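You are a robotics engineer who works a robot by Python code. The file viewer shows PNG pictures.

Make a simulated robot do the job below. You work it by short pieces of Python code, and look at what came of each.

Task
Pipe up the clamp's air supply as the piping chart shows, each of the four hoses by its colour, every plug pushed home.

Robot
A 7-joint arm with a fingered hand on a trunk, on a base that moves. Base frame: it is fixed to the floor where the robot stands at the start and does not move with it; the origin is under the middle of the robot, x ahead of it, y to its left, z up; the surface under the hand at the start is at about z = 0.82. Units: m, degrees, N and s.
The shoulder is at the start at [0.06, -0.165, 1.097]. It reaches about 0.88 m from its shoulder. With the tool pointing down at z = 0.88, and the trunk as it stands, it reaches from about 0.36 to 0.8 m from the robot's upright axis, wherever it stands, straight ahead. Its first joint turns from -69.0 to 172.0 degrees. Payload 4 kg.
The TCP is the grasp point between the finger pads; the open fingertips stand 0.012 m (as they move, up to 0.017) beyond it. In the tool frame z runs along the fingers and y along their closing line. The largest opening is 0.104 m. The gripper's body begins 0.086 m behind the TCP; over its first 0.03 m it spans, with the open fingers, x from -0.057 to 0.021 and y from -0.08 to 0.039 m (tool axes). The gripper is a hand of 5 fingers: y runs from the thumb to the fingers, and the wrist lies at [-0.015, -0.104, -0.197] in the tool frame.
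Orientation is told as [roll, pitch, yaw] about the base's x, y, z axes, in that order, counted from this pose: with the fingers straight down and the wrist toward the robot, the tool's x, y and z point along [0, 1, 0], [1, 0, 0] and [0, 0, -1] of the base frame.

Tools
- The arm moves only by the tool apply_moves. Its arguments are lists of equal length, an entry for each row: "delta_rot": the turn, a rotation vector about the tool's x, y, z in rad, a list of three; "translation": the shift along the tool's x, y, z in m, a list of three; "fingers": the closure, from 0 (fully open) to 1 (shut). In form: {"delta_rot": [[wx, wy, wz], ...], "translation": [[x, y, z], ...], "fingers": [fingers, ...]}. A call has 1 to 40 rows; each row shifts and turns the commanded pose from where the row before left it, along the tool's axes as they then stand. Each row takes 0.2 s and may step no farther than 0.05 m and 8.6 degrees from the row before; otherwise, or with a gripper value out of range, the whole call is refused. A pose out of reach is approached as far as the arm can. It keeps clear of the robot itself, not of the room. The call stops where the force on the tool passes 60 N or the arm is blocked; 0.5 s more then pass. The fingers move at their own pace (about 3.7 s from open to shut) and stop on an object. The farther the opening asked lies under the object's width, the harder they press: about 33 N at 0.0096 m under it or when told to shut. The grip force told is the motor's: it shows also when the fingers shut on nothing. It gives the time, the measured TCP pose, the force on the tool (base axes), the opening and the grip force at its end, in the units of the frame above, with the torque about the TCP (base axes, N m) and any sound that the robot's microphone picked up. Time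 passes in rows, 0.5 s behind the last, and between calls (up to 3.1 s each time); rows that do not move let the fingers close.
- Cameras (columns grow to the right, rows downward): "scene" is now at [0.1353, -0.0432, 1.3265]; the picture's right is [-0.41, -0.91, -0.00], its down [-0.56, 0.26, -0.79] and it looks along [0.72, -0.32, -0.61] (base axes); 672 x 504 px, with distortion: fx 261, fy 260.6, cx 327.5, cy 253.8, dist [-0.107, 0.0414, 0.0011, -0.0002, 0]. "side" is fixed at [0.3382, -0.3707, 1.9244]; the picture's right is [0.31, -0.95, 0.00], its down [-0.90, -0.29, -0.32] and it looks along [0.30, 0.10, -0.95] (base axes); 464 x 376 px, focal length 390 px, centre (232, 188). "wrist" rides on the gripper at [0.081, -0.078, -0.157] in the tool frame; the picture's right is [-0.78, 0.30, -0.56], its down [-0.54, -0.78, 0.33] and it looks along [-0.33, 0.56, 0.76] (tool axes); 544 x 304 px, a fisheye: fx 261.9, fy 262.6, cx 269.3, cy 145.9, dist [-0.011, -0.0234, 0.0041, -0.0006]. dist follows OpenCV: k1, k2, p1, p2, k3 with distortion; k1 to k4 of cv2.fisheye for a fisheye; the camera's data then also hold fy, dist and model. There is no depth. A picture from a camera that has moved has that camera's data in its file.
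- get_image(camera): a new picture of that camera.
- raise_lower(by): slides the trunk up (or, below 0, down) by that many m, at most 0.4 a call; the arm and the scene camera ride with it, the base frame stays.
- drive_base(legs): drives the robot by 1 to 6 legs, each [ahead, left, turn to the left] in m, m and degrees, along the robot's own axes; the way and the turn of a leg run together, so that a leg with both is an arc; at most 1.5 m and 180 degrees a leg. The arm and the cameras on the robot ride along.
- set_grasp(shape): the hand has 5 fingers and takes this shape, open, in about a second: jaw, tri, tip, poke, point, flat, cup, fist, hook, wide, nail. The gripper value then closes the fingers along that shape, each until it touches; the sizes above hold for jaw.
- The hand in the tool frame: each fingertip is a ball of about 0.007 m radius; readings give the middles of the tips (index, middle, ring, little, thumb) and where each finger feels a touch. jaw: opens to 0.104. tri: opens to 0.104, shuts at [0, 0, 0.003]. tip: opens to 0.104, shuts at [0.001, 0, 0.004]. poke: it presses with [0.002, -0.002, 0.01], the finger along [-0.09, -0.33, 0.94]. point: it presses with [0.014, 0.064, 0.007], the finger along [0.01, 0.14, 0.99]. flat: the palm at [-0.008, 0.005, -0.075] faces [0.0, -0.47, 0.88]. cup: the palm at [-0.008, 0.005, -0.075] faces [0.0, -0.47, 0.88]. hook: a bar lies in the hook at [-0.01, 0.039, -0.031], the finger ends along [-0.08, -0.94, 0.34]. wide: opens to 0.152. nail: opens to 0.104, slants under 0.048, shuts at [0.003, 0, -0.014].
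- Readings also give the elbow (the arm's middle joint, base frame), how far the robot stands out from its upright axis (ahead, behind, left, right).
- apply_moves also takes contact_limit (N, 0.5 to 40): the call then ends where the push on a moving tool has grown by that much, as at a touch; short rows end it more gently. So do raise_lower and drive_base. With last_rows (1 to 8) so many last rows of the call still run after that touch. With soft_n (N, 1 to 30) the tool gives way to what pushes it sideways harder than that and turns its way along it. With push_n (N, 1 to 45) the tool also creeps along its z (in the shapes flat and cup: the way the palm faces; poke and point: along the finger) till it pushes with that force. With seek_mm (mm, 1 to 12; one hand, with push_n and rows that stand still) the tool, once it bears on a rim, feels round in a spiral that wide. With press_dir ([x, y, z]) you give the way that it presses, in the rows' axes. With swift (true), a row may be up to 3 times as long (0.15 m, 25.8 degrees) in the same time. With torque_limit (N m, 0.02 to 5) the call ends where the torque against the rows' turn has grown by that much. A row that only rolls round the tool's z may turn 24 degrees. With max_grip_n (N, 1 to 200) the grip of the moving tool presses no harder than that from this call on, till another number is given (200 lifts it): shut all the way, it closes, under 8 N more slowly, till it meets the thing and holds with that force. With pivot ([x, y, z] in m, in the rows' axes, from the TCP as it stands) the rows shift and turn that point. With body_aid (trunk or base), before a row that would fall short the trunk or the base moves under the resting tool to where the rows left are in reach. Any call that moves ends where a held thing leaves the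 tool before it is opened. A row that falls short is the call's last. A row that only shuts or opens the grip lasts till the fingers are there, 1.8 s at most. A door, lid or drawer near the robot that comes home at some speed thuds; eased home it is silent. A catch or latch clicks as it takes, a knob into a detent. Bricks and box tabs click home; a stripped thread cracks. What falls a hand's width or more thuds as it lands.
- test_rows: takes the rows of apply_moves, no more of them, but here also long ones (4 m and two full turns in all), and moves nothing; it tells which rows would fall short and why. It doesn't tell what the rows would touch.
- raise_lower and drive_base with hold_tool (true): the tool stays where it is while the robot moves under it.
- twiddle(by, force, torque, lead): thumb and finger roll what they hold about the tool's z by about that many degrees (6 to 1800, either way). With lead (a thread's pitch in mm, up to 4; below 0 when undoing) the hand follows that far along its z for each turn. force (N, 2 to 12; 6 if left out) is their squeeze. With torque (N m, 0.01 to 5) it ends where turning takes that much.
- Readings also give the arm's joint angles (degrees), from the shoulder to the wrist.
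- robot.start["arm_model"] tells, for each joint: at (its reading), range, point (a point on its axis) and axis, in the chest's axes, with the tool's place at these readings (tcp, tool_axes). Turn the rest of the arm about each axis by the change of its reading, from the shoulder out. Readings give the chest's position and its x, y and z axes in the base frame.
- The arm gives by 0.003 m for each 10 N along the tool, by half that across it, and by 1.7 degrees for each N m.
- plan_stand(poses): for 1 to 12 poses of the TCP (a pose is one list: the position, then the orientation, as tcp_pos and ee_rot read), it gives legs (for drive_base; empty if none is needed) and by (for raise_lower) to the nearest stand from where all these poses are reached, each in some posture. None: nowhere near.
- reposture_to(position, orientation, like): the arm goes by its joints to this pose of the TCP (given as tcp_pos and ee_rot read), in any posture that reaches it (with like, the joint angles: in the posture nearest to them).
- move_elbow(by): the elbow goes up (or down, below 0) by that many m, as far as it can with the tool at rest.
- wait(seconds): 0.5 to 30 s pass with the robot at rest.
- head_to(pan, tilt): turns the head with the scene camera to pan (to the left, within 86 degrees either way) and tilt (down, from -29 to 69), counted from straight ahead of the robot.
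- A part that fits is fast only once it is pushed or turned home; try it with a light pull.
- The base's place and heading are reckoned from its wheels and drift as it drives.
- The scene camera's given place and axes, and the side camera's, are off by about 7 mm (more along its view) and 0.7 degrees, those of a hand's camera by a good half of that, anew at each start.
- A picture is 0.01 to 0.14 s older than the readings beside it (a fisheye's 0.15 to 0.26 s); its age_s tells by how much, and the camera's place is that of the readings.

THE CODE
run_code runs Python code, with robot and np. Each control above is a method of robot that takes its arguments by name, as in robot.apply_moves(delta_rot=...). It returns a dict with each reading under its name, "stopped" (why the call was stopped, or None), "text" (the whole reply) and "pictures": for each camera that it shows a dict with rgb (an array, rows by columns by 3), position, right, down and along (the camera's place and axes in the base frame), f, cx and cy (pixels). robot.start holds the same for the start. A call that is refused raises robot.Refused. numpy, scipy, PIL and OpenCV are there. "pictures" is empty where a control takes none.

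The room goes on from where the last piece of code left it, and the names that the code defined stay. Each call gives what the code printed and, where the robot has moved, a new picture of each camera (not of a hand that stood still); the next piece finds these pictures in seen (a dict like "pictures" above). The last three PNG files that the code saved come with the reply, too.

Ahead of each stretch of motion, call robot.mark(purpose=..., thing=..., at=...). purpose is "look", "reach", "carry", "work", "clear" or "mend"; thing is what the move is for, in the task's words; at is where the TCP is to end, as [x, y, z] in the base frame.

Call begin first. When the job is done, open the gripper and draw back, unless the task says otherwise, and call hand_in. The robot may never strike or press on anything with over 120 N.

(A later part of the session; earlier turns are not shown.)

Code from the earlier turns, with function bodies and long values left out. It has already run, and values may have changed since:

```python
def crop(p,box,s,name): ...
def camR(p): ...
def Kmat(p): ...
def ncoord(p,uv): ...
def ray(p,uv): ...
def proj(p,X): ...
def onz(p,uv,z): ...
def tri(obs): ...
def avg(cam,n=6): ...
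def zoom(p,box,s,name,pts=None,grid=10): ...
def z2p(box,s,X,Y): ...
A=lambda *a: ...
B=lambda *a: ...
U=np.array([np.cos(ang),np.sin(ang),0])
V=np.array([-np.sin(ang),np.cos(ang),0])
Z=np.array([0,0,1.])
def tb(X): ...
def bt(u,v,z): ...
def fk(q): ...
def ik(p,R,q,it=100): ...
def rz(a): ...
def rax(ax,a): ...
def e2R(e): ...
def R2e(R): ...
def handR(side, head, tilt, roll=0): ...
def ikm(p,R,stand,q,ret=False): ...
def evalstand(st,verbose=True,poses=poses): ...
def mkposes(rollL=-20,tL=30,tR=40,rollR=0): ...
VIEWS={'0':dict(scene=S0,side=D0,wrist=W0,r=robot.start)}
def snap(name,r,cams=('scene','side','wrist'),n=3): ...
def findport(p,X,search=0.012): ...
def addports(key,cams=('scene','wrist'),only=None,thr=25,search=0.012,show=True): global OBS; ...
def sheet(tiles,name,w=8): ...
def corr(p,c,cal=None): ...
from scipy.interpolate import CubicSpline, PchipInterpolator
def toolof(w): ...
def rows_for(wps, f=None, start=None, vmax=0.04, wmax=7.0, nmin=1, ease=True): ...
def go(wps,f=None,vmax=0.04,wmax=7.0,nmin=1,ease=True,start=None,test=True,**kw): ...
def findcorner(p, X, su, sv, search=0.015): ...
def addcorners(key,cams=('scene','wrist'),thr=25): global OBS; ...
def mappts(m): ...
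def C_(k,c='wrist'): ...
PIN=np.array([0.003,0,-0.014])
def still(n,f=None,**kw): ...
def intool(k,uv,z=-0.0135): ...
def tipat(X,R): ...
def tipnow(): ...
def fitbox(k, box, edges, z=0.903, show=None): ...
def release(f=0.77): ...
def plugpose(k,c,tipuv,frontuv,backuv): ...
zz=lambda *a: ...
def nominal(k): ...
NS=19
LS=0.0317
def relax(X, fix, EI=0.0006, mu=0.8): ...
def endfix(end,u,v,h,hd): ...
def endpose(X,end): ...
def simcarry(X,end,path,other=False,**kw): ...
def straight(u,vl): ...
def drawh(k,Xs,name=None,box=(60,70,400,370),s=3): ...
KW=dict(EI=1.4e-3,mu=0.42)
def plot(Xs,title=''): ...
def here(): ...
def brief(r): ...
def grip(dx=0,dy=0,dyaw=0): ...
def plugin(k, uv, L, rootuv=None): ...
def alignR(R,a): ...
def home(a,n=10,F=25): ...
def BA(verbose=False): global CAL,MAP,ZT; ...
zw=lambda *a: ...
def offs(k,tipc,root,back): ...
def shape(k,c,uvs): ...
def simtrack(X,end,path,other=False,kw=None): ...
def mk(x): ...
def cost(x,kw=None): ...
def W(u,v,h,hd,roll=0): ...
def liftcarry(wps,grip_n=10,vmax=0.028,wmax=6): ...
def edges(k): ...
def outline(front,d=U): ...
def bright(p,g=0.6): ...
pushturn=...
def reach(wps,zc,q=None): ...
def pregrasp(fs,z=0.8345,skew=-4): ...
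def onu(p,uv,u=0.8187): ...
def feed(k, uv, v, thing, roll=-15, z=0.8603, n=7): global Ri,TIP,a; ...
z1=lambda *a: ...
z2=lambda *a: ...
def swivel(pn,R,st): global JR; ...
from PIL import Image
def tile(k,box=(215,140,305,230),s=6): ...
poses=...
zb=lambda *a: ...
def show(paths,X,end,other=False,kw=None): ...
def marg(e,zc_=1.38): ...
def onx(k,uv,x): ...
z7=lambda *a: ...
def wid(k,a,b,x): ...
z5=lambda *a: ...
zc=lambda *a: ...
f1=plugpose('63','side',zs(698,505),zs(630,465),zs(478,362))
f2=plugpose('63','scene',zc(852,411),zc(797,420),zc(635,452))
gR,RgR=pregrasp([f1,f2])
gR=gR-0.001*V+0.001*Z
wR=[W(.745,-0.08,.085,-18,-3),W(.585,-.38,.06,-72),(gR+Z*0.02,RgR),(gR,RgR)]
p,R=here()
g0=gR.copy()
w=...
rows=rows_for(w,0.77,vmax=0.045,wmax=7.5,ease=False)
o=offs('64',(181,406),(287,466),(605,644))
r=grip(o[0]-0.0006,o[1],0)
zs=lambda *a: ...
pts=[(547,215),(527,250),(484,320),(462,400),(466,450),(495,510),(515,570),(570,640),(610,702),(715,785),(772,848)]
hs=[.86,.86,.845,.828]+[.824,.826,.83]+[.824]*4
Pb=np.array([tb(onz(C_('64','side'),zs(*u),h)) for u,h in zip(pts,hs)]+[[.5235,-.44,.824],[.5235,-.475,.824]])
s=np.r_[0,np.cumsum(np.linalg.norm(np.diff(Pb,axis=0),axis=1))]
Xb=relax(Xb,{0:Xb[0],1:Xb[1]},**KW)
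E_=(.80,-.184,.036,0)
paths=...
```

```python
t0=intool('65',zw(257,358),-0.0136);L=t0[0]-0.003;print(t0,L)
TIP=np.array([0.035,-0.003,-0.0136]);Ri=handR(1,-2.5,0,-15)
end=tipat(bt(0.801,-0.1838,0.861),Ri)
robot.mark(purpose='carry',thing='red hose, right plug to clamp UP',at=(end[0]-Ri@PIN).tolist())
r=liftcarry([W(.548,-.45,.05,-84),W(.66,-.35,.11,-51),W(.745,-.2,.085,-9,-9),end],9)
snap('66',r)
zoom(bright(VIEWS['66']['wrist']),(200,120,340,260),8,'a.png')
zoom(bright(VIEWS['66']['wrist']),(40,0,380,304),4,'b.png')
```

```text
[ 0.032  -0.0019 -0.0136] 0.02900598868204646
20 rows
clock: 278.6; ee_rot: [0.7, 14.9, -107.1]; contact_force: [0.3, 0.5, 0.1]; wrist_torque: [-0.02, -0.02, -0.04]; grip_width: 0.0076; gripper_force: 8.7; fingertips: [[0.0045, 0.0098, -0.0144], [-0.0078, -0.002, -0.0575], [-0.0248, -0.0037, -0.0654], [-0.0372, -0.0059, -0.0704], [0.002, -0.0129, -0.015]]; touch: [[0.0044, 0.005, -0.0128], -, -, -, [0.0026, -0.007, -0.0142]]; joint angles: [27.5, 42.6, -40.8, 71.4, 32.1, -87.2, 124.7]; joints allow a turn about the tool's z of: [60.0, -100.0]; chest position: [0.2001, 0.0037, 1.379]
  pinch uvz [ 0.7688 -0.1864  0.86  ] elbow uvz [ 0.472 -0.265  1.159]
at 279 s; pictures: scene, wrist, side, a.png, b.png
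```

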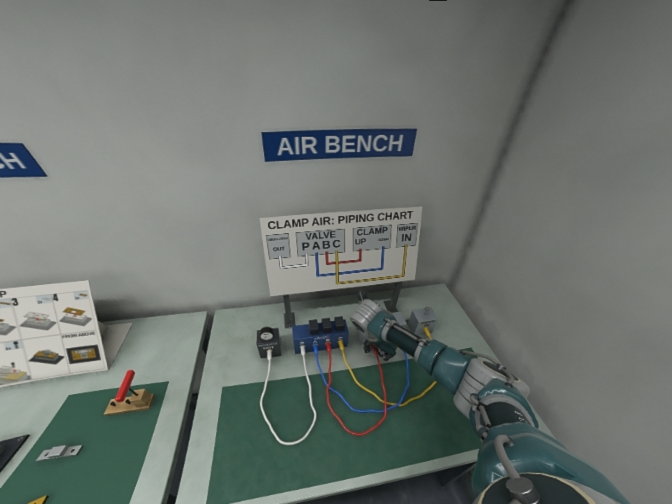

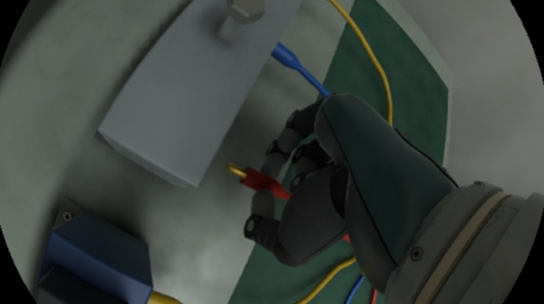

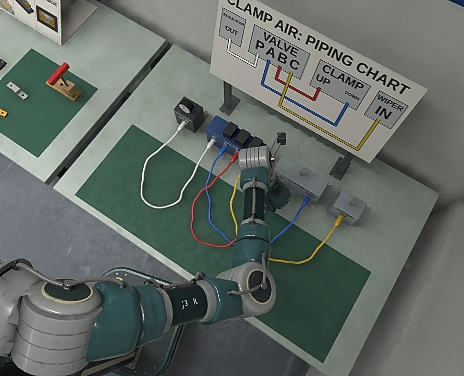

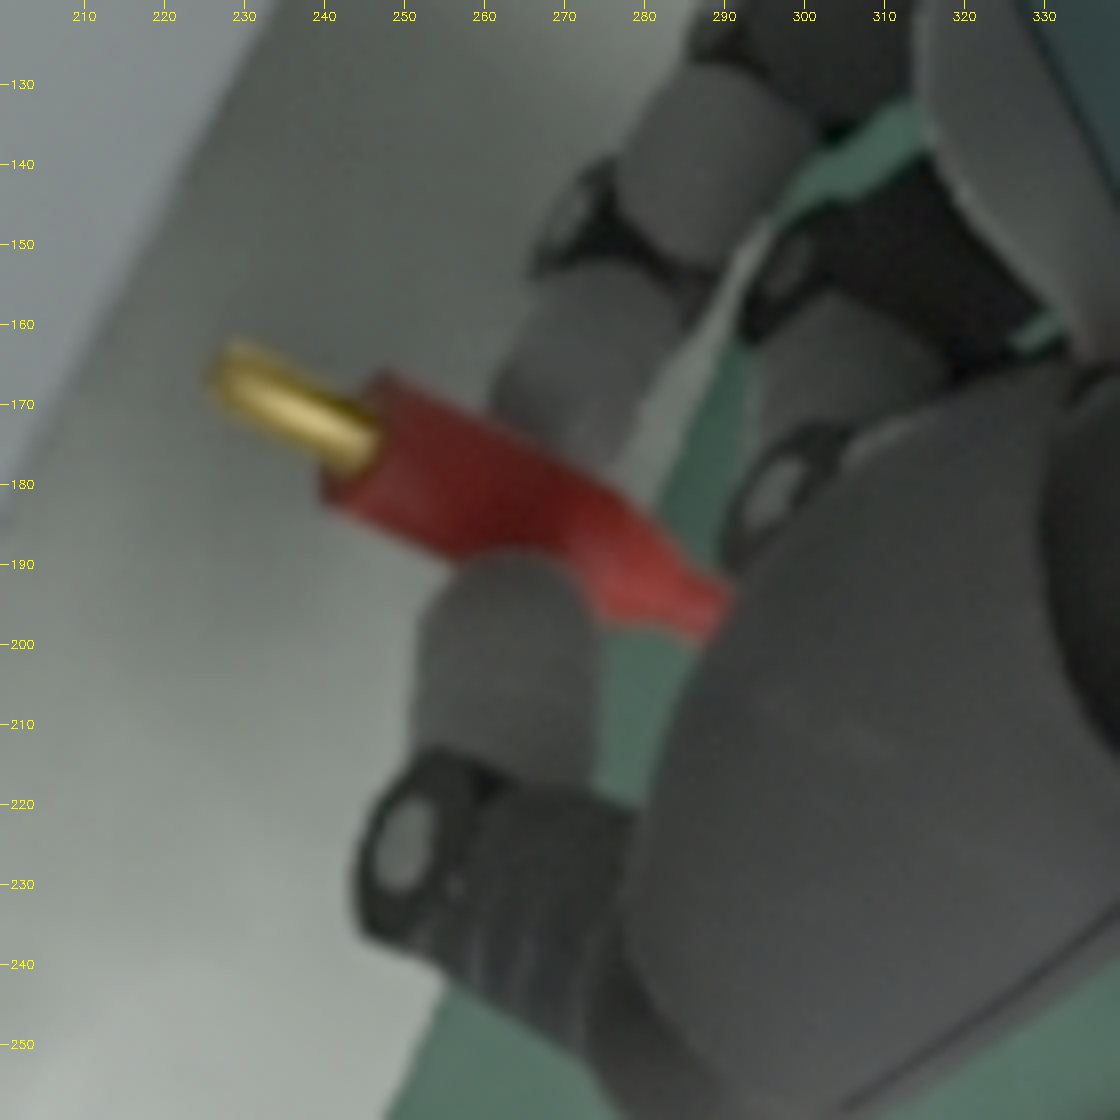

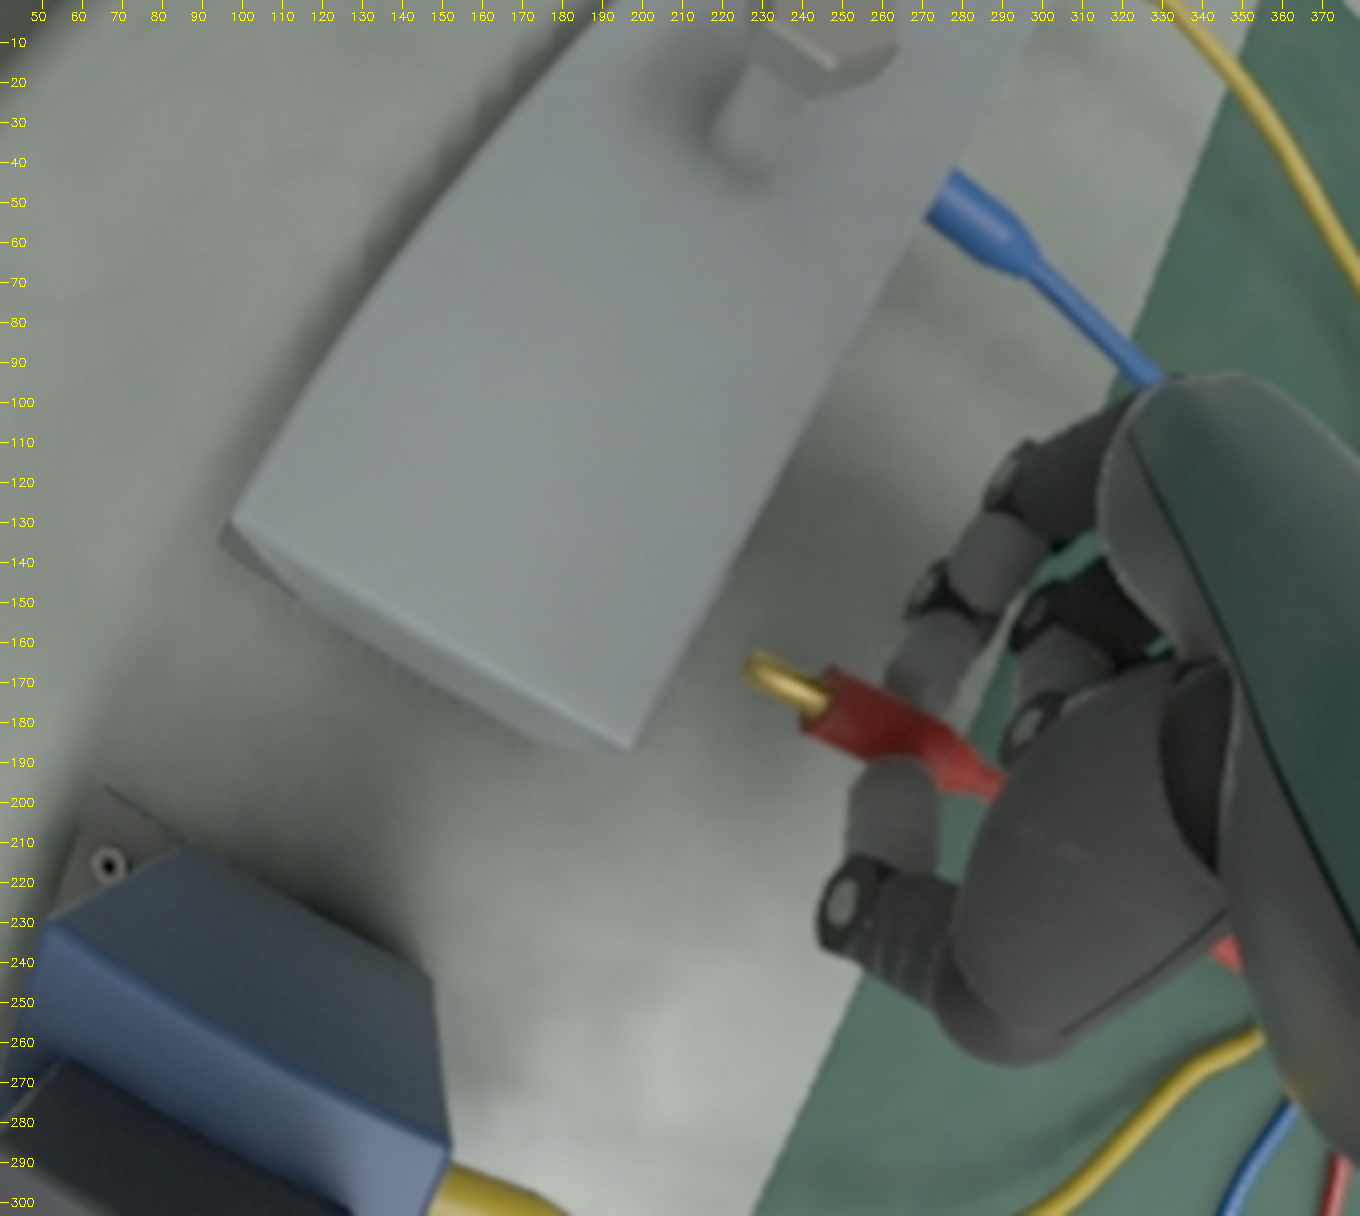

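```python
k='66'
print('cam',tb(ray(C_(k),(200,200))[0]))
for n,uv,z in [('DOWNbody',(942,196),.860),('DOWNboot',(1035,266),.860),('corner',(636,754),.903),('back',(228,522),.903),('rodfoot',(741,148),.903),('valve corner',(452,1140),.903),('valve bottom',(433,980),.82),('Cbody',(440,1193),.86)]:
    print(n,tb(onz(C_(k),zb(*uv),z)))
X,a_=plugin(k,zw(243,374),L,zw(355,440))
X,a_=plugin(k,zw(243,374),L+0.0007,zw(355,440))
p,R=toolof(VIEWS[k]['wrist']);print(tb(p+R@X),tb(onz(C_(k),zw(243,374),.860)),tb(onz(C_(k),zw(355,440),.860)),tb(onz(C_(k),zw(680,597),.860)))
# far view: UP relative to clamp's left edge, on the face plane
def onu(k,c,uv,u=0.8187):
    o,d=ray(C_(k,c),uv);return tb(o+d*(u-o@U)/(d@U))
z6=lambda *a:z2p((330,0),6,*a)
print('58: B',onu('58','wrist',z6(551,498)),'UP',onu('58','wrist',z6(737,764)))
zoom(bright(VIEWS['46']['wrist']),(330,0,490,170),7,'a.png')
```

```text
cam [ 0.8411 -0.1508  1.0211]
DOWNbody [ 0.809  -0.2822  0.86  ]
DOWNboot [ 0.7853 -0.282   0.86  ]
corner [ 0.8186 -0.1593  0.903 ]
back [ 0.8725 -0.1584  0.903 ]
rodfoot [ 0.8451 -0.2341  0.903 ]
valve corner [ 0.8194 -0.1081  0.903 ]
valve bottom [ 0.8197 -0.1075  0.82  ]
Cbody [ 0.81   -0.0826  0.86  ]
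tip centre [ 0.0319 -0.0027 -0.0116] yaw -1.5 pitch(+down) 4.0 | level: [ 0.0325 -0.0038 -0.0136] [ 0.0214 -0.0035 -0.0136]
tip centre [ 0.0326 -0.004  -0.014 ] yaw -3.8 pitch(+down) -0.7 | level: [ 0.0325 -0.0038 -0.0136] [ 0.0214 -0.0035 -0.0136]
[ 0.7985 -0.1841  0.8607] [ 0.7983 -0.1843  0.86  ] [ 0.7872 -0.184   0.86  ] [ 0.7536 -0.1856  0.86  ]
58: B [ 0.8187 -0.0388  0.859 ] UP [ 0.8187 -0.1831  0.859 ]
at 279 s; pictures: a.png
```

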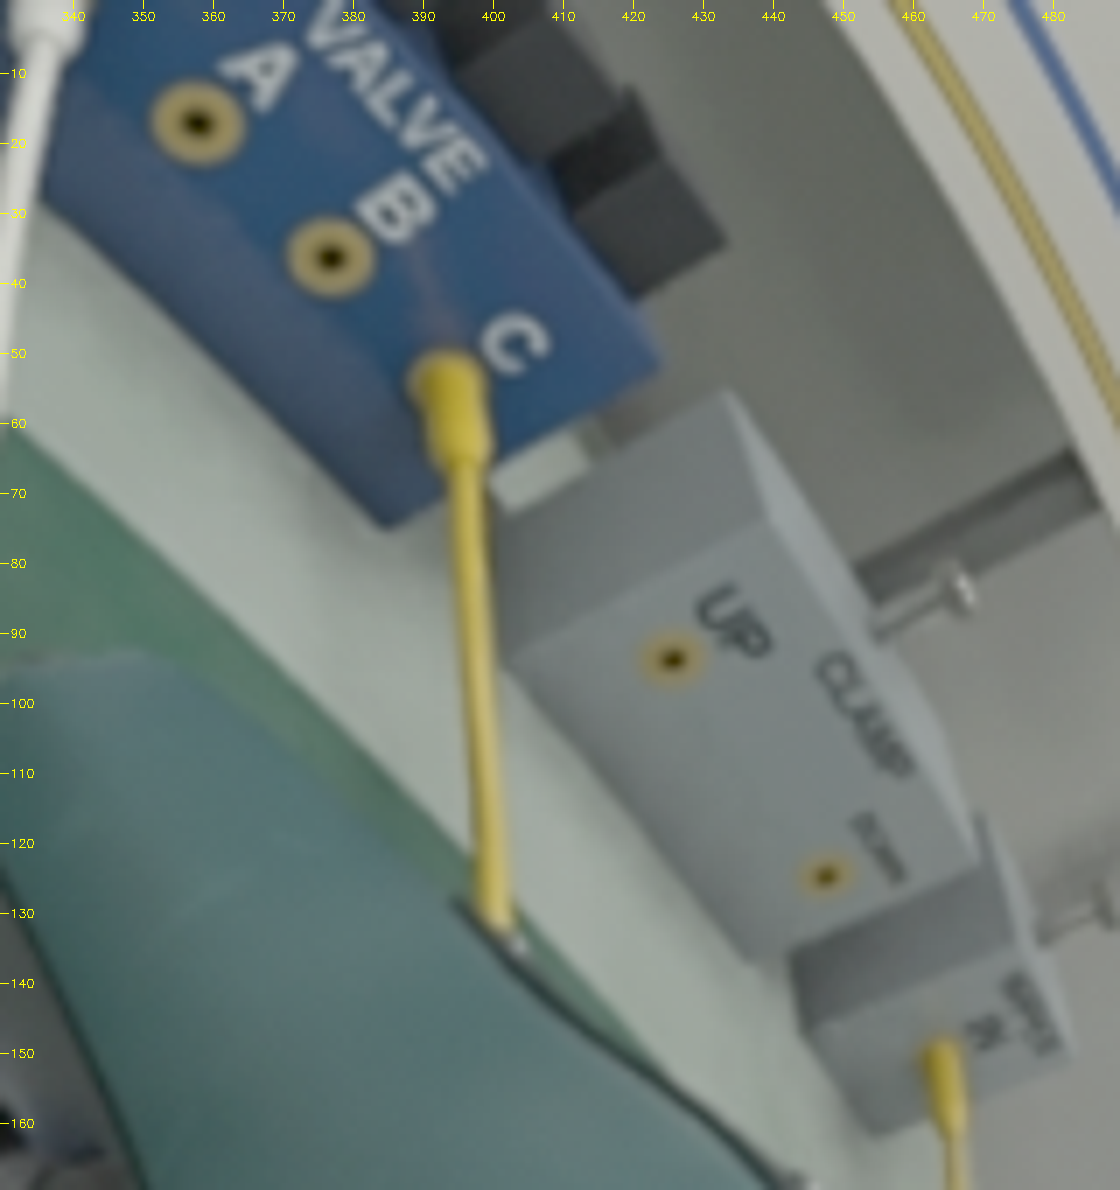

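```python
L+=0.001
r,t=feed('66',zw(243,374),-0.1839,'red plug into clamp UP',roll=-15,z=0.8605,n=8)
snap('67',r,cams=('wrist',))
zoom(bright(VIEWS['67']['wrist']),(160,60,360,280),5,'a.png')
```

```text
tip centre [ 0.0329 -0.0044 -0.0148] yaw -4.6 pitch(+down) -2.3 | level: [ 0.0325 -0.0038 -0.0136] 
3 rows
clock: 280.1; ee_rot: [-3.3, 14.9, -111.0]; contact_force: [0.3, 0.5, -0.9]; wrist_torque: [0.0, -0.04, 0.01]; grip_width: 0.0068; gripper_force: 10.1; fingertips: [[0.0026, 0.0099, -0.014], [-0.0078, -0.002, -0.0575], [-0.0248, -0.0037, -0.0654], [-0.0372, -0.0059, -0.0704], [0.002, -0.0129, -0.015]]; touch: [[0.0038, 0.0052, -0.0136], -, -, -, [0.0027, -0.0068, -0.0144]]; joint angles: [32.7, 38.9, -40.8, 62.8, 33.3, -89.9, 121.7]; joints allow a turn about the tool's z of: [40.0, -100.0]; chest position: [0.1997, 0.005, 1.38]
  pinch uvz [ 0.7843 -0.184   0.8614] elbow uvz [ 0.493 -0.24   1.159]
  err mm [0.6 0.9 0.8] deg [0.07 0.5  0.15]
  tip [ 0.8171 -0.1829  0.861 ]
clock: 282.4; ee_rot: [-3.3, 14.9, -110.9]; contact_force: [-3.9, 0.5, -0.2]; mean force: [-2.5, 0.7, -0.1]; wrist_torque: [0.02, -0.05, -0.03]; grip_width: 0.0069; gripper_force: 9.9; fingertips: [[0.0033, 0.0099, -0.0126], [-0.0078, -0.002, -0.0575], [-0.0248, -0.0037, -0.0654], [-0.0372, -0.0059, -0.0704], [0.0003, -0.0118, -0.0157]]; touch: [[0.003, 0.005, -0.0132], -, -, -, [0.0022, -0.0079, -0.0139]]; joint angles: [34.5, 37.6, -41.0, 59.3, 32.7, -89.0, 120.0]; joints allow a turn about the tool's z of: [40.0, -90.0]; chest position: [0.1969, 0.0053, 1.3805]
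  pinch uvz [ 0.7955 -0.1846  0.8615] elbow uvz [ 0.5   -0.233  1.158]
[-3.8983 -0.5128 -0.2   ]
  tip [ 0.8282 -0.1835  0.8611]
at 282 s; pictures: scene, wrist, side, a.png
```

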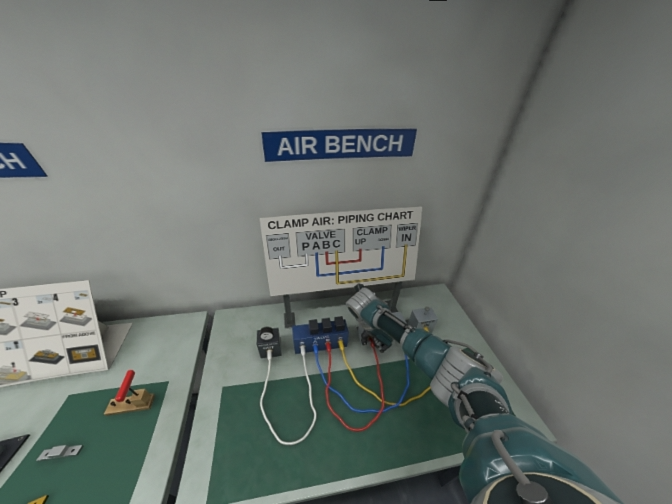

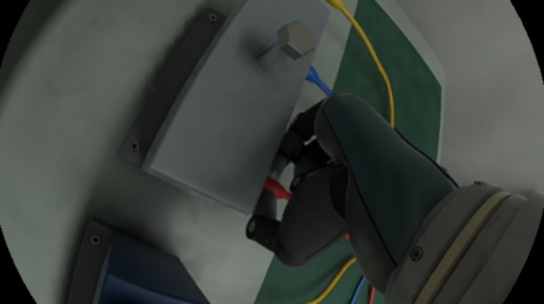

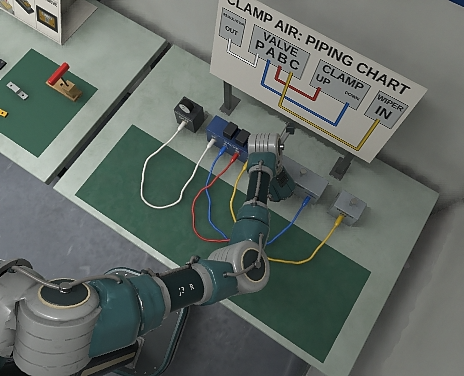

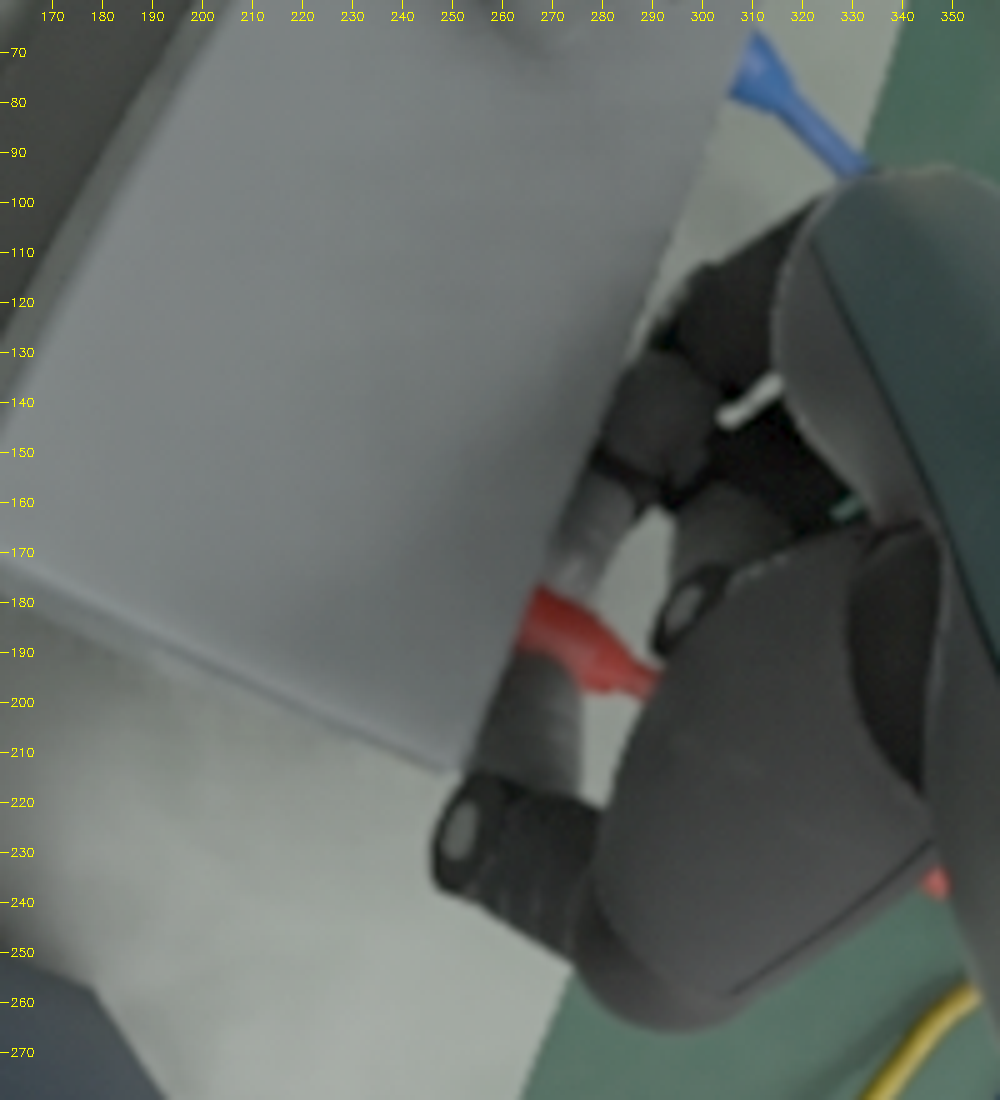

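```python
r,ok=pushturn(22,10,-2,0.0028,0.0,m=6);print(ok)
snap('68',r,cams=('wrist',))
zoom(bright(VIEWS['68']['wrist']),(160,60,360,280),5,'a.png')
```

```text
clock: 284.7; ee_rot: [-3.3, 14.6, -113.2]; contact_force: [-17.7, 3.0, 1.7]; mean force: [-16.76, 3.29, 1.54]; wrist_torque: [-0.06, -0.25, -0.12]; grip_width: 0.0062; gripper_force: 21.6; fingertips: [[0.0033, 0.0099, -0.0126], [-0.0078, -0.002, -0.0575], [-0.0248, -0.0037, -0.0654], [-0.0372, -0.0059, -0.0704], [-0.0016, -0.0101, -0.0158]]; touch: [[0.0029, 0.006, -0.0126], -, -, -, [-0.001, -0.0063, -0.0153]]; joint angles: [37.7, 34.7, -41.1, 52.5, 31.8, -88.1, 119.4]; joints allow a turn about the tool's z of: [20.0, -90.0]; chest position: [0.1952, 0.0061, 1.3805]; heard: snap
  pinch uvz [ 0.8063 -0.1832  0.8591] elbow uvz [ 0.516 -0.216  1.163]
  tip [ 0.8391 -0.1833  0.8586]
  F [-17.9  -1.6   1.7] T [ 0.01 -0.26 -0.12]
clock: 286.4; ee_rot: [-2.9, 15.0, -112.7]; contact_force: [5.7, -1.3, -1.0]; mean force: [6.63, -1.89, -1.46]; wrist_torque: [0.04, 0.07, 0.03]; grip_width: 0.0063; gripper_force: 11.9; fingertips: [[0.0033, 0.0099, -0.0126], [-0.0078, -0.002, -0.0575], [-0.0248, -0.0037, -0.0654], [-0.0372, -0.0059, -0.0704], [0.0016, -0.0119, -0.0156]]; touch: [[0.0019, 0.0048, -0.0118], -, -, -, [0.0019, -0.0075, -0.0139]]; joint angles: [35.1, 36.7, -40.1, 58.0, 32.1, -89.3, 120.9]; joints allow a turn about the tool's z of: [30.0, -100.0]; chest position: [0.2017, 0.0041, 1.3808]
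  pinch uvz [ 0.8008 -0.1836  0.8619] elbow uvz [ 0.505 -0.227  1.159]
  tip [ 0.8336 -0.1834  0.8617]
  F [ 5.8  0.2 -1. ]
True
at 286 s; pictures: scene, wrist, side, a.png
```

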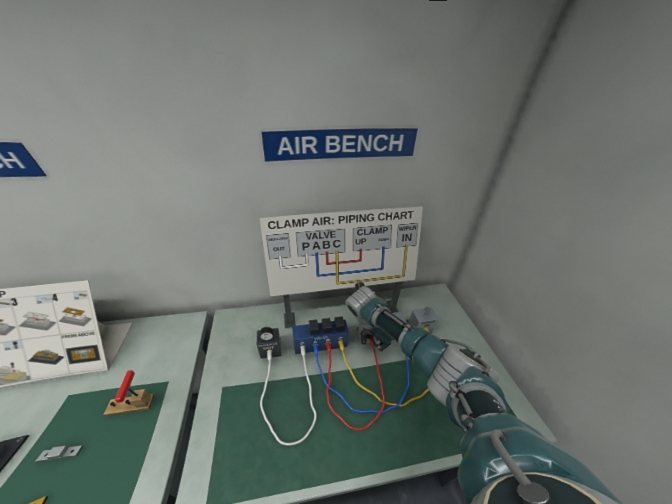

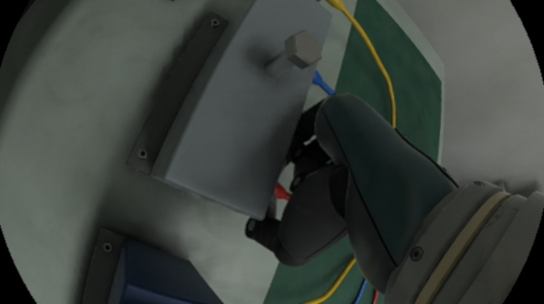

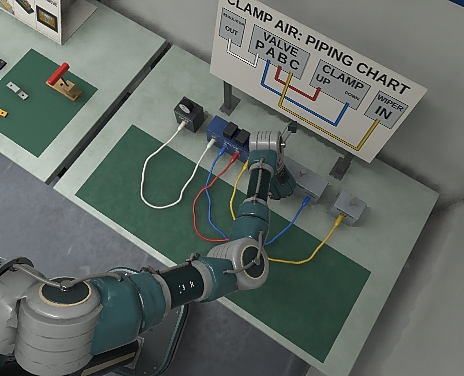

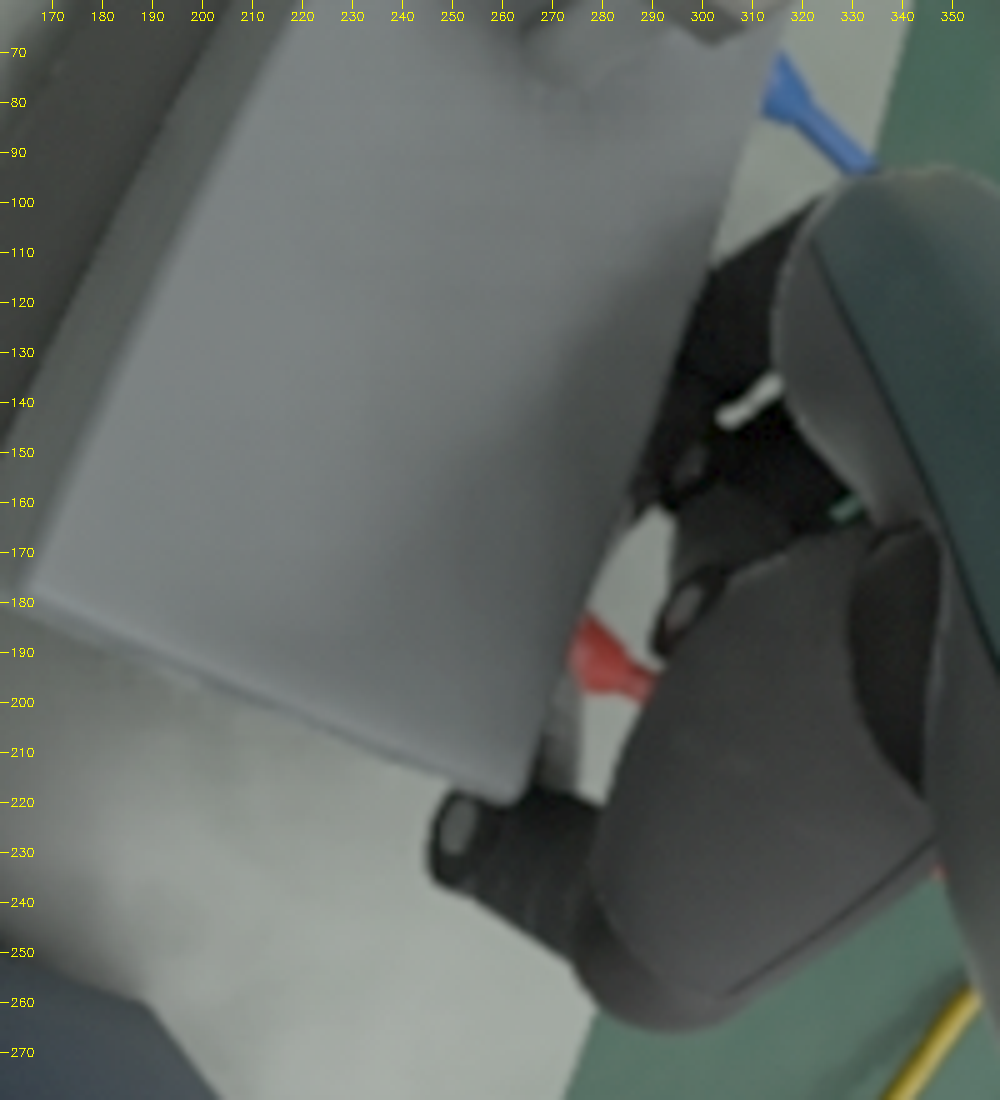

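```python
pc,Rc=toolof(VIEWS['68']['wrist'])
ports=np.array([bt(0.8187,v,0.86) for v in (0.152,0.043,0.001,-0.04,-0.082,-0.184,-0.284,-0.388)])
for c in [(0.57,-0.15,0.10,10),(0.57,-0.13,0.09,30),(0.58,-0.10,0.10,45),(0.60,-0.05,0.10,45),(0.58,-0.05,0.10,60)]:
    pn,R=W(*c);p=pn-R@PIN
    X=(ports-p)@R@Rc.T+pc;print(c,proj(C_('68'),X).round(0).tolist(),robot.test_rows(**rows_for([W(.76,-.19,.08,-5,-12),(pn,R)],0.3))['text'][:25])
```

```text
(0.57, -0.15, 0.1, 10) [[613.0, 60.0], [-62.0, 160.0], [-45.0, 128.0], [-22.0, 98.0], [5.0, 68.0], [80.0, 13.0], [145.0, -19.0], [195.0, -36.0]] every row is in reach
fin
(0.57, -0.13, 0.09, 30) [[-71.0, 93.0], [-14.0, 45.0], [16.0, 28.0], [49.0, 14.0], [84.0, 3.0], [164.0, -12.0], [225.0, -16.0], [272.0, -14.0]] every row is in reach
fin
(0.58, -0.1, 0.1, 45) [[-15.0, 25.0], [59.0, 7.0], [92.0, 3.0], [125.0, 1.0], [158.0, 2.0], [229.0, 8.0], [283.0, 17.0], [323.0, 27.0]] every row is in reach
fin
(0.6, -0.05, 0.1, 45) [[12.0, 28.0], [98.0, 14.0], [133.0, 13.0], [166.0, 13.0], [198.0, 15.0], [263.0, 22.0], [308.0, 31.0], [342.0, 39.0]] every row is in reach
fin
(0.58, -0.05, 0.1, 60) [[71.0, -17.0], [149.0, -7.0], [180.0, 0.0], [210.0, 8.0], [238.0, 17.0], [296.0, 38.0], [339.0, 56.0], [371.0, 72.0]] every row is in reach
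fin
at 286 s; pictures: scene, wrist, side
```

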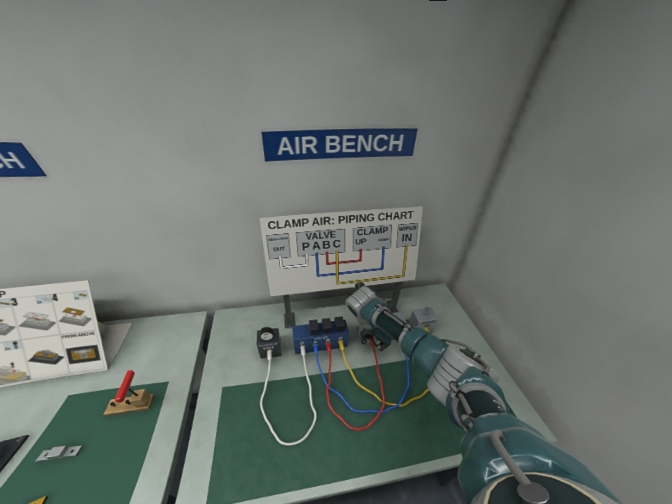

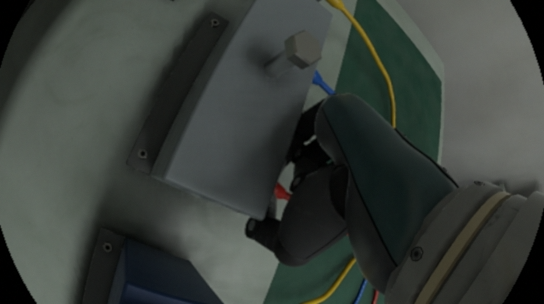

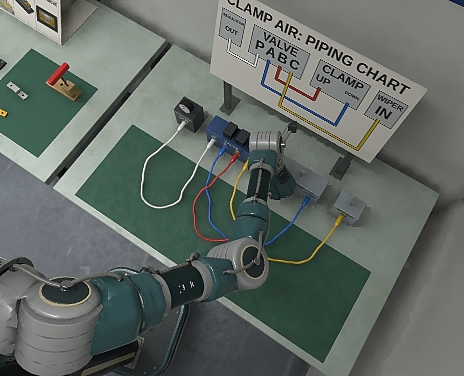

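```python
release(0.77)
pn,R=W(0.55,-0.16,0.14,20)
robot.mark(purpose='clear',thing='piped-up hoses',at=(pn-R@PIN).tolist())
r=go([W(.745,-.19,.10,-3,-11),(pn,R)],f=0.0,vmax=0.025)
snap('69',r,n=8)
zoom(VIEWS['69']['side'],(130,20,400,290),5,'a.png')
zoom(VIEWS['69']['scene'],(240,200,460,455),5,'b.png')
zoom(VIEWS['69']['scene'],(250,300,450,370),9,'c.png')
```

```text
clock: 289.2; ee_rot: [-3.1, 14.9, -112.7]; contact_force: [0.2, 0.2, 1.1]; wrist_torque: [-0.02, 0.02, 0.01]; grip_width: 0.0244; gripper_force: 0.0; fingertips: [[0.0018, 0.0196, -0.0136], [-0.008, -0.0037, -0.0466], [-0.0249, -0.0068, -0.0559], [-0.036, -0.0086, -0.0618], [0.0018, -0.02, -0.0151]]; joint angles: [32.6, 40.1, -38.6, 65.7, 33.4, -93.3, 122.6]; joints allow a turn about the tool's z of: [50.0, -100.0]; chest position: [0.199, 0.0041, 1.3811]
  pinch uvz [ 0.7871 -0.189   0.8827] elbow uvz [ 0.495 -0.245  1.164]
12 rows
clock: 292.2; ee_rot: [0.3, 0.2, -85.2]; contact_force: [-0.3, -0.2, 0.6]; wrist_torque: [0.01, 0.02, 0.02]; grip_width: 0.098; gripper_force: 0.1; fingertips: [[0.0004, 0.0572, 0.0026], [-0.008, -0.0037, -0.0466], [-0.0249, -0.0068, -0.0559], [-0.036, -0.0086, -0.0618], [-0.0007, -0.0595, 0.0013]]; joint angles: [5.5, 62.5, -47.9, 131.0, 19.2, -111.1, 140.7]; joints allow a turn about the tool's z of: [30.0, -220.0]; chest position: [0.197, 0.0036, 1.3813]
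  pinch uvz [ 0.5506 -0.161   0.9669] elbow uvz [ 0.392 -0.364  1.21 ]
  err mm [ 0.5 -0.9  0.5] deg [ 0.05 -0.16 -0.36]
at 293 s; pictures: scene, wrist, side, a.png, b.png, c.png
```

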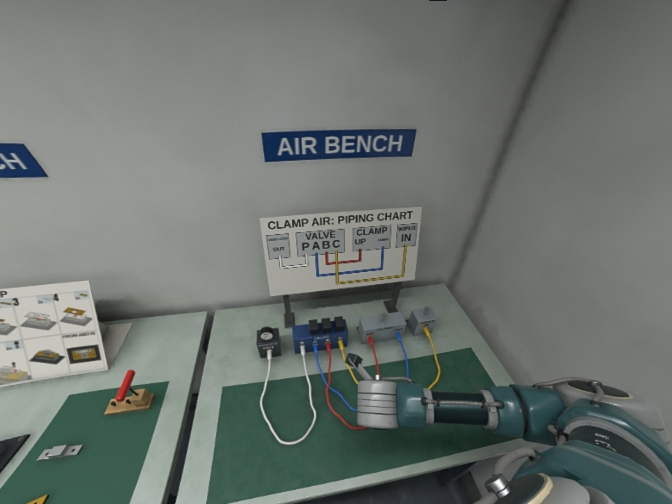

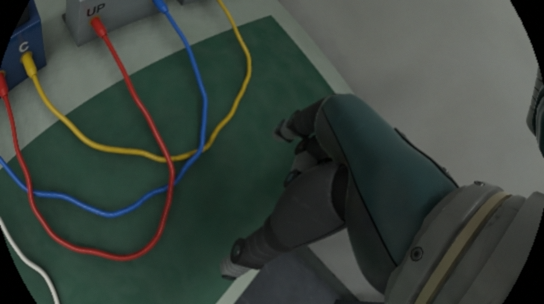

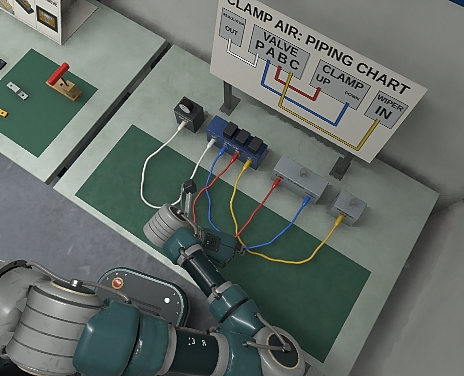

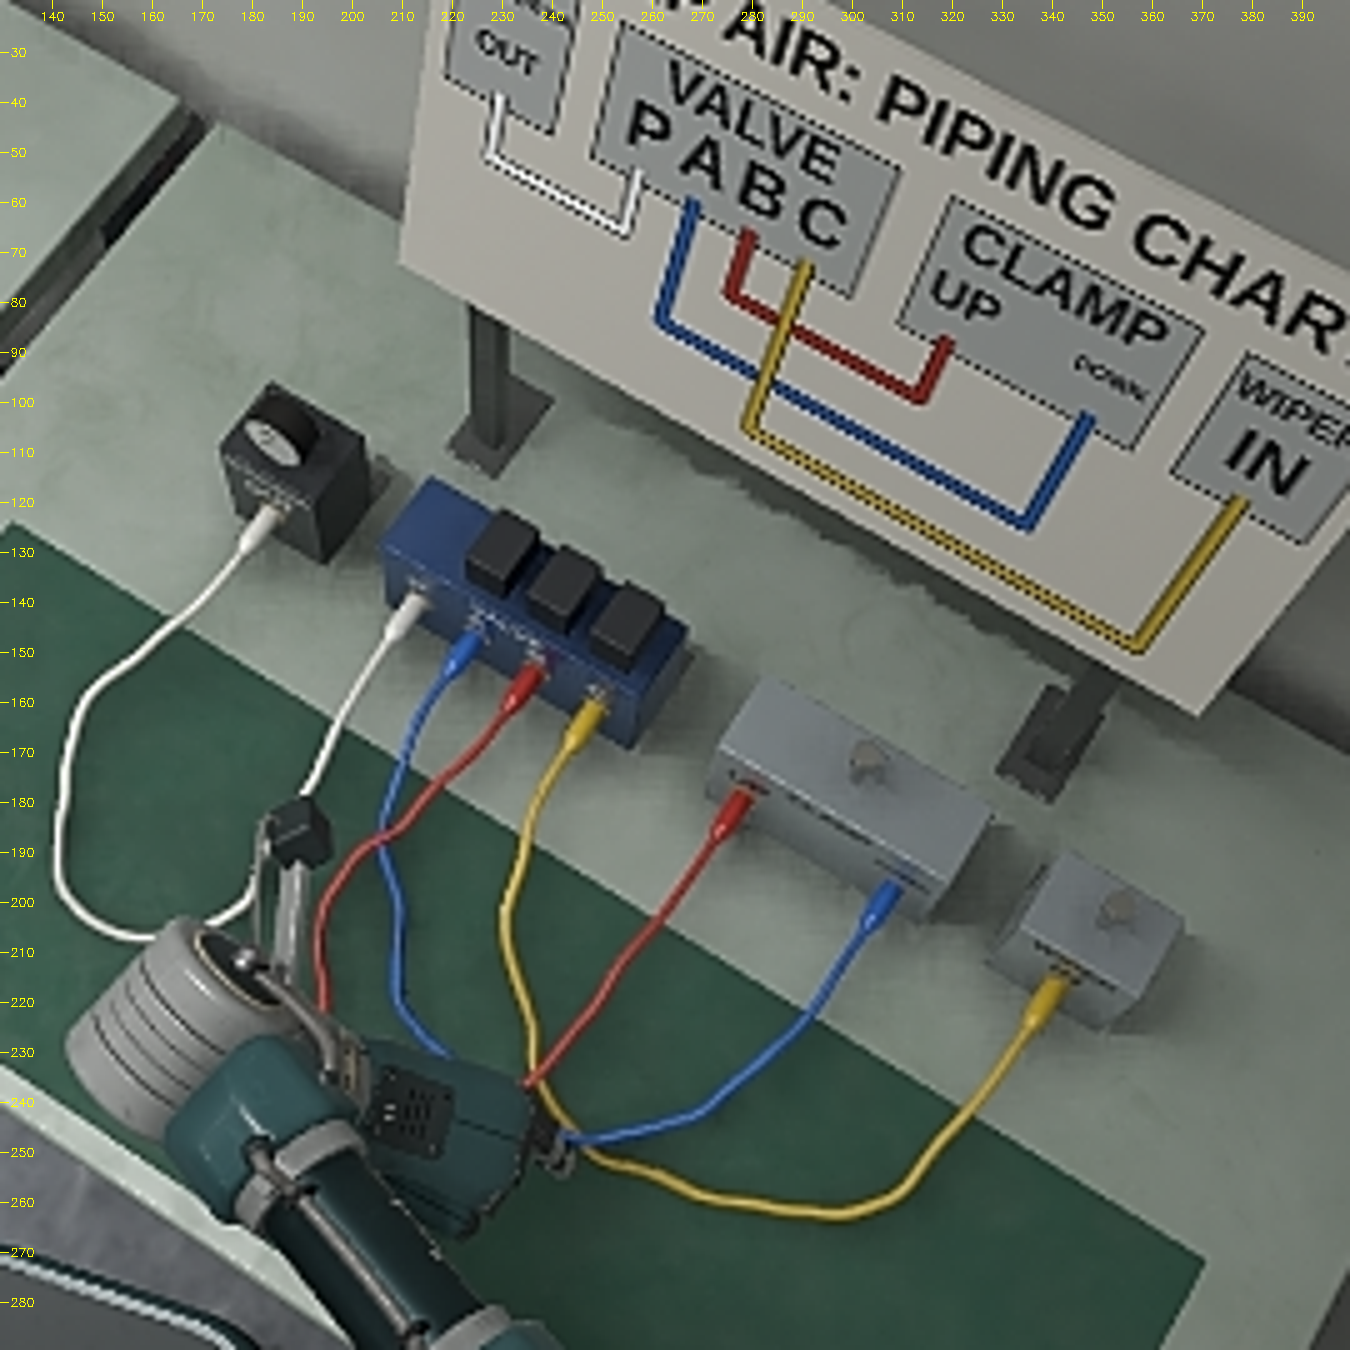

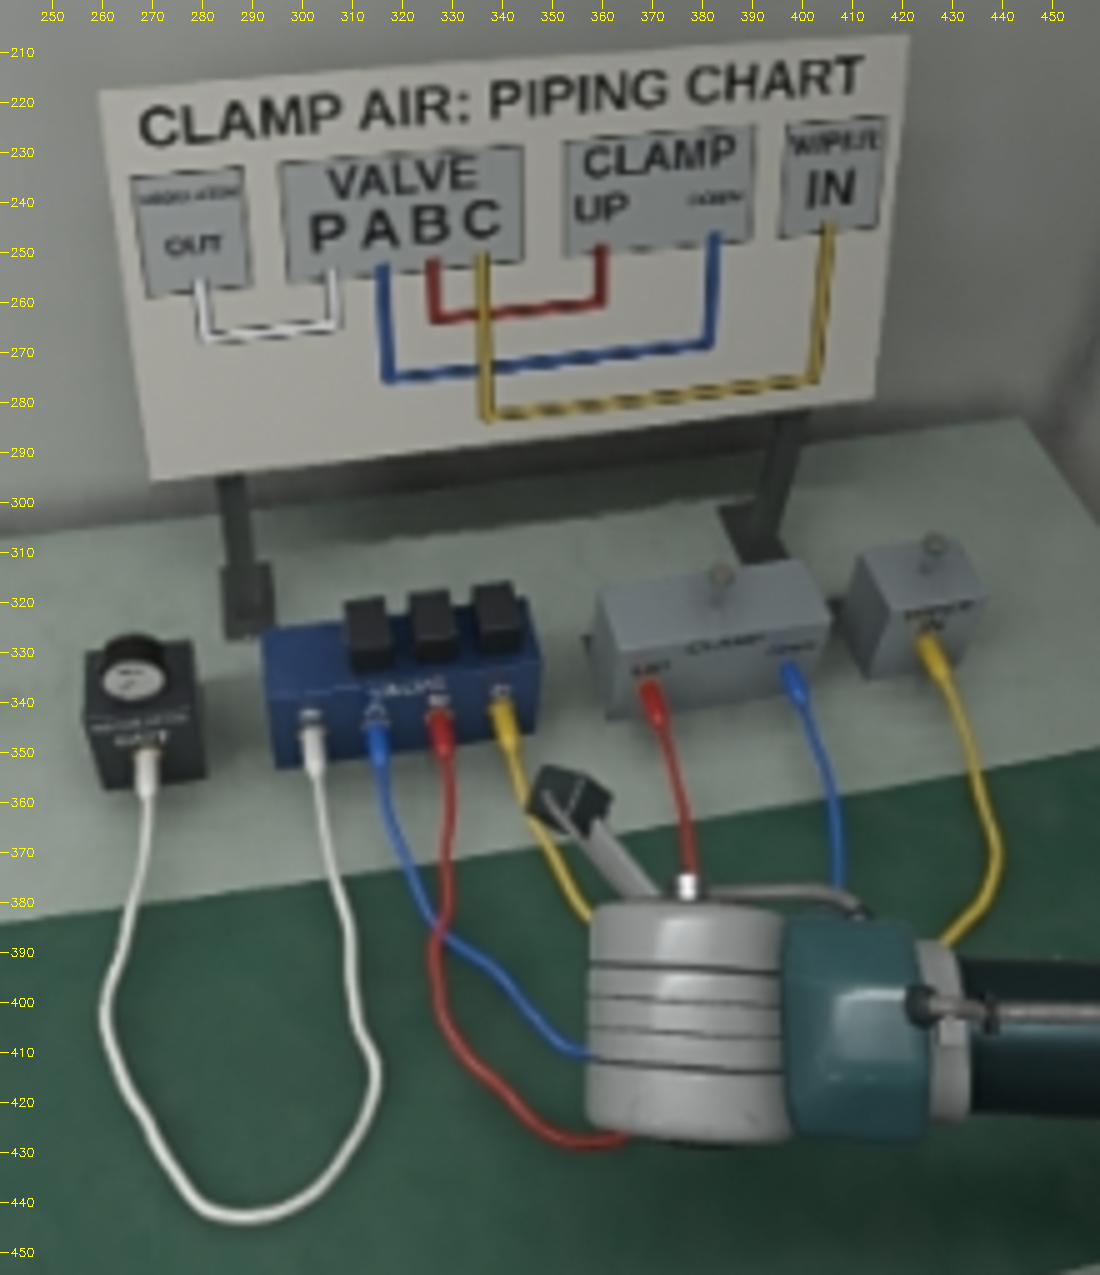

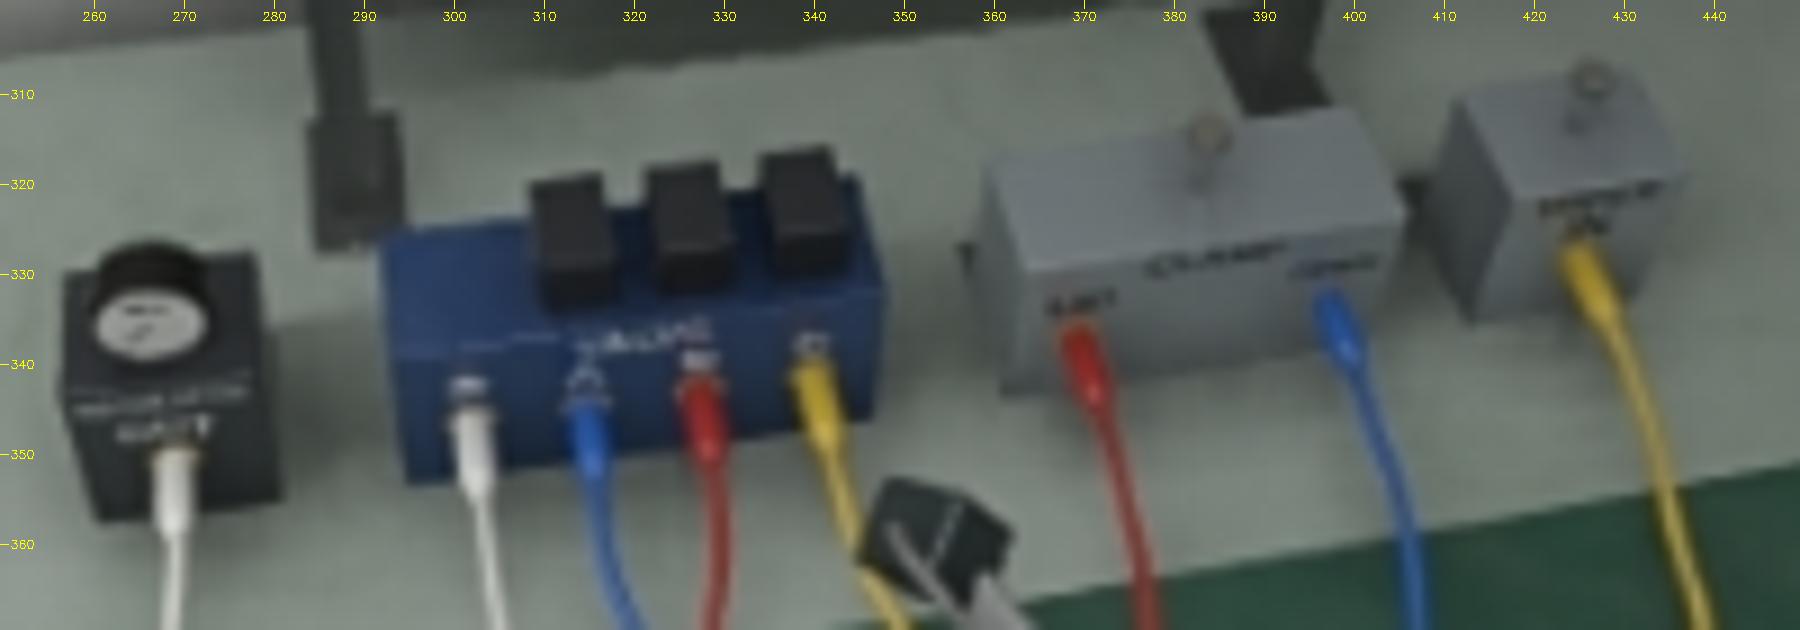

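```python
z9=lambda *a:z2p((250,300),9,*a)
for n,uv in zip('OUT P A B C UP DOWN IN'.split(),[(173,533),(478,497),(595,479),(712,464),(829,448),(1098,409),(1357,368),(1610,319)]):
    print(n,tb(onz(C_('69','scene'),z9(*uv),0.86)))
zoom(bright(VIEWS['69']['wrist']),(0,0,200,120),8,'a.png')
```

```text
OUT [0.7901 0.1547 0.86  ]
P [0.7883 0.0479 0.86  ]
A [0.789  0.0061 0.86  ]
B [ 0.7884 -0.036   0.86  ]
C [ 0.7879 -0.0786  0.86  ]
UP [ 0.7872 -0.1791  0.86  ]
DOWN [ 0.7869 -0.2801  0.86  ]
IN [ 0.7897 -0.3849  0.86  ]
at 293 s; pictures: a.png
```

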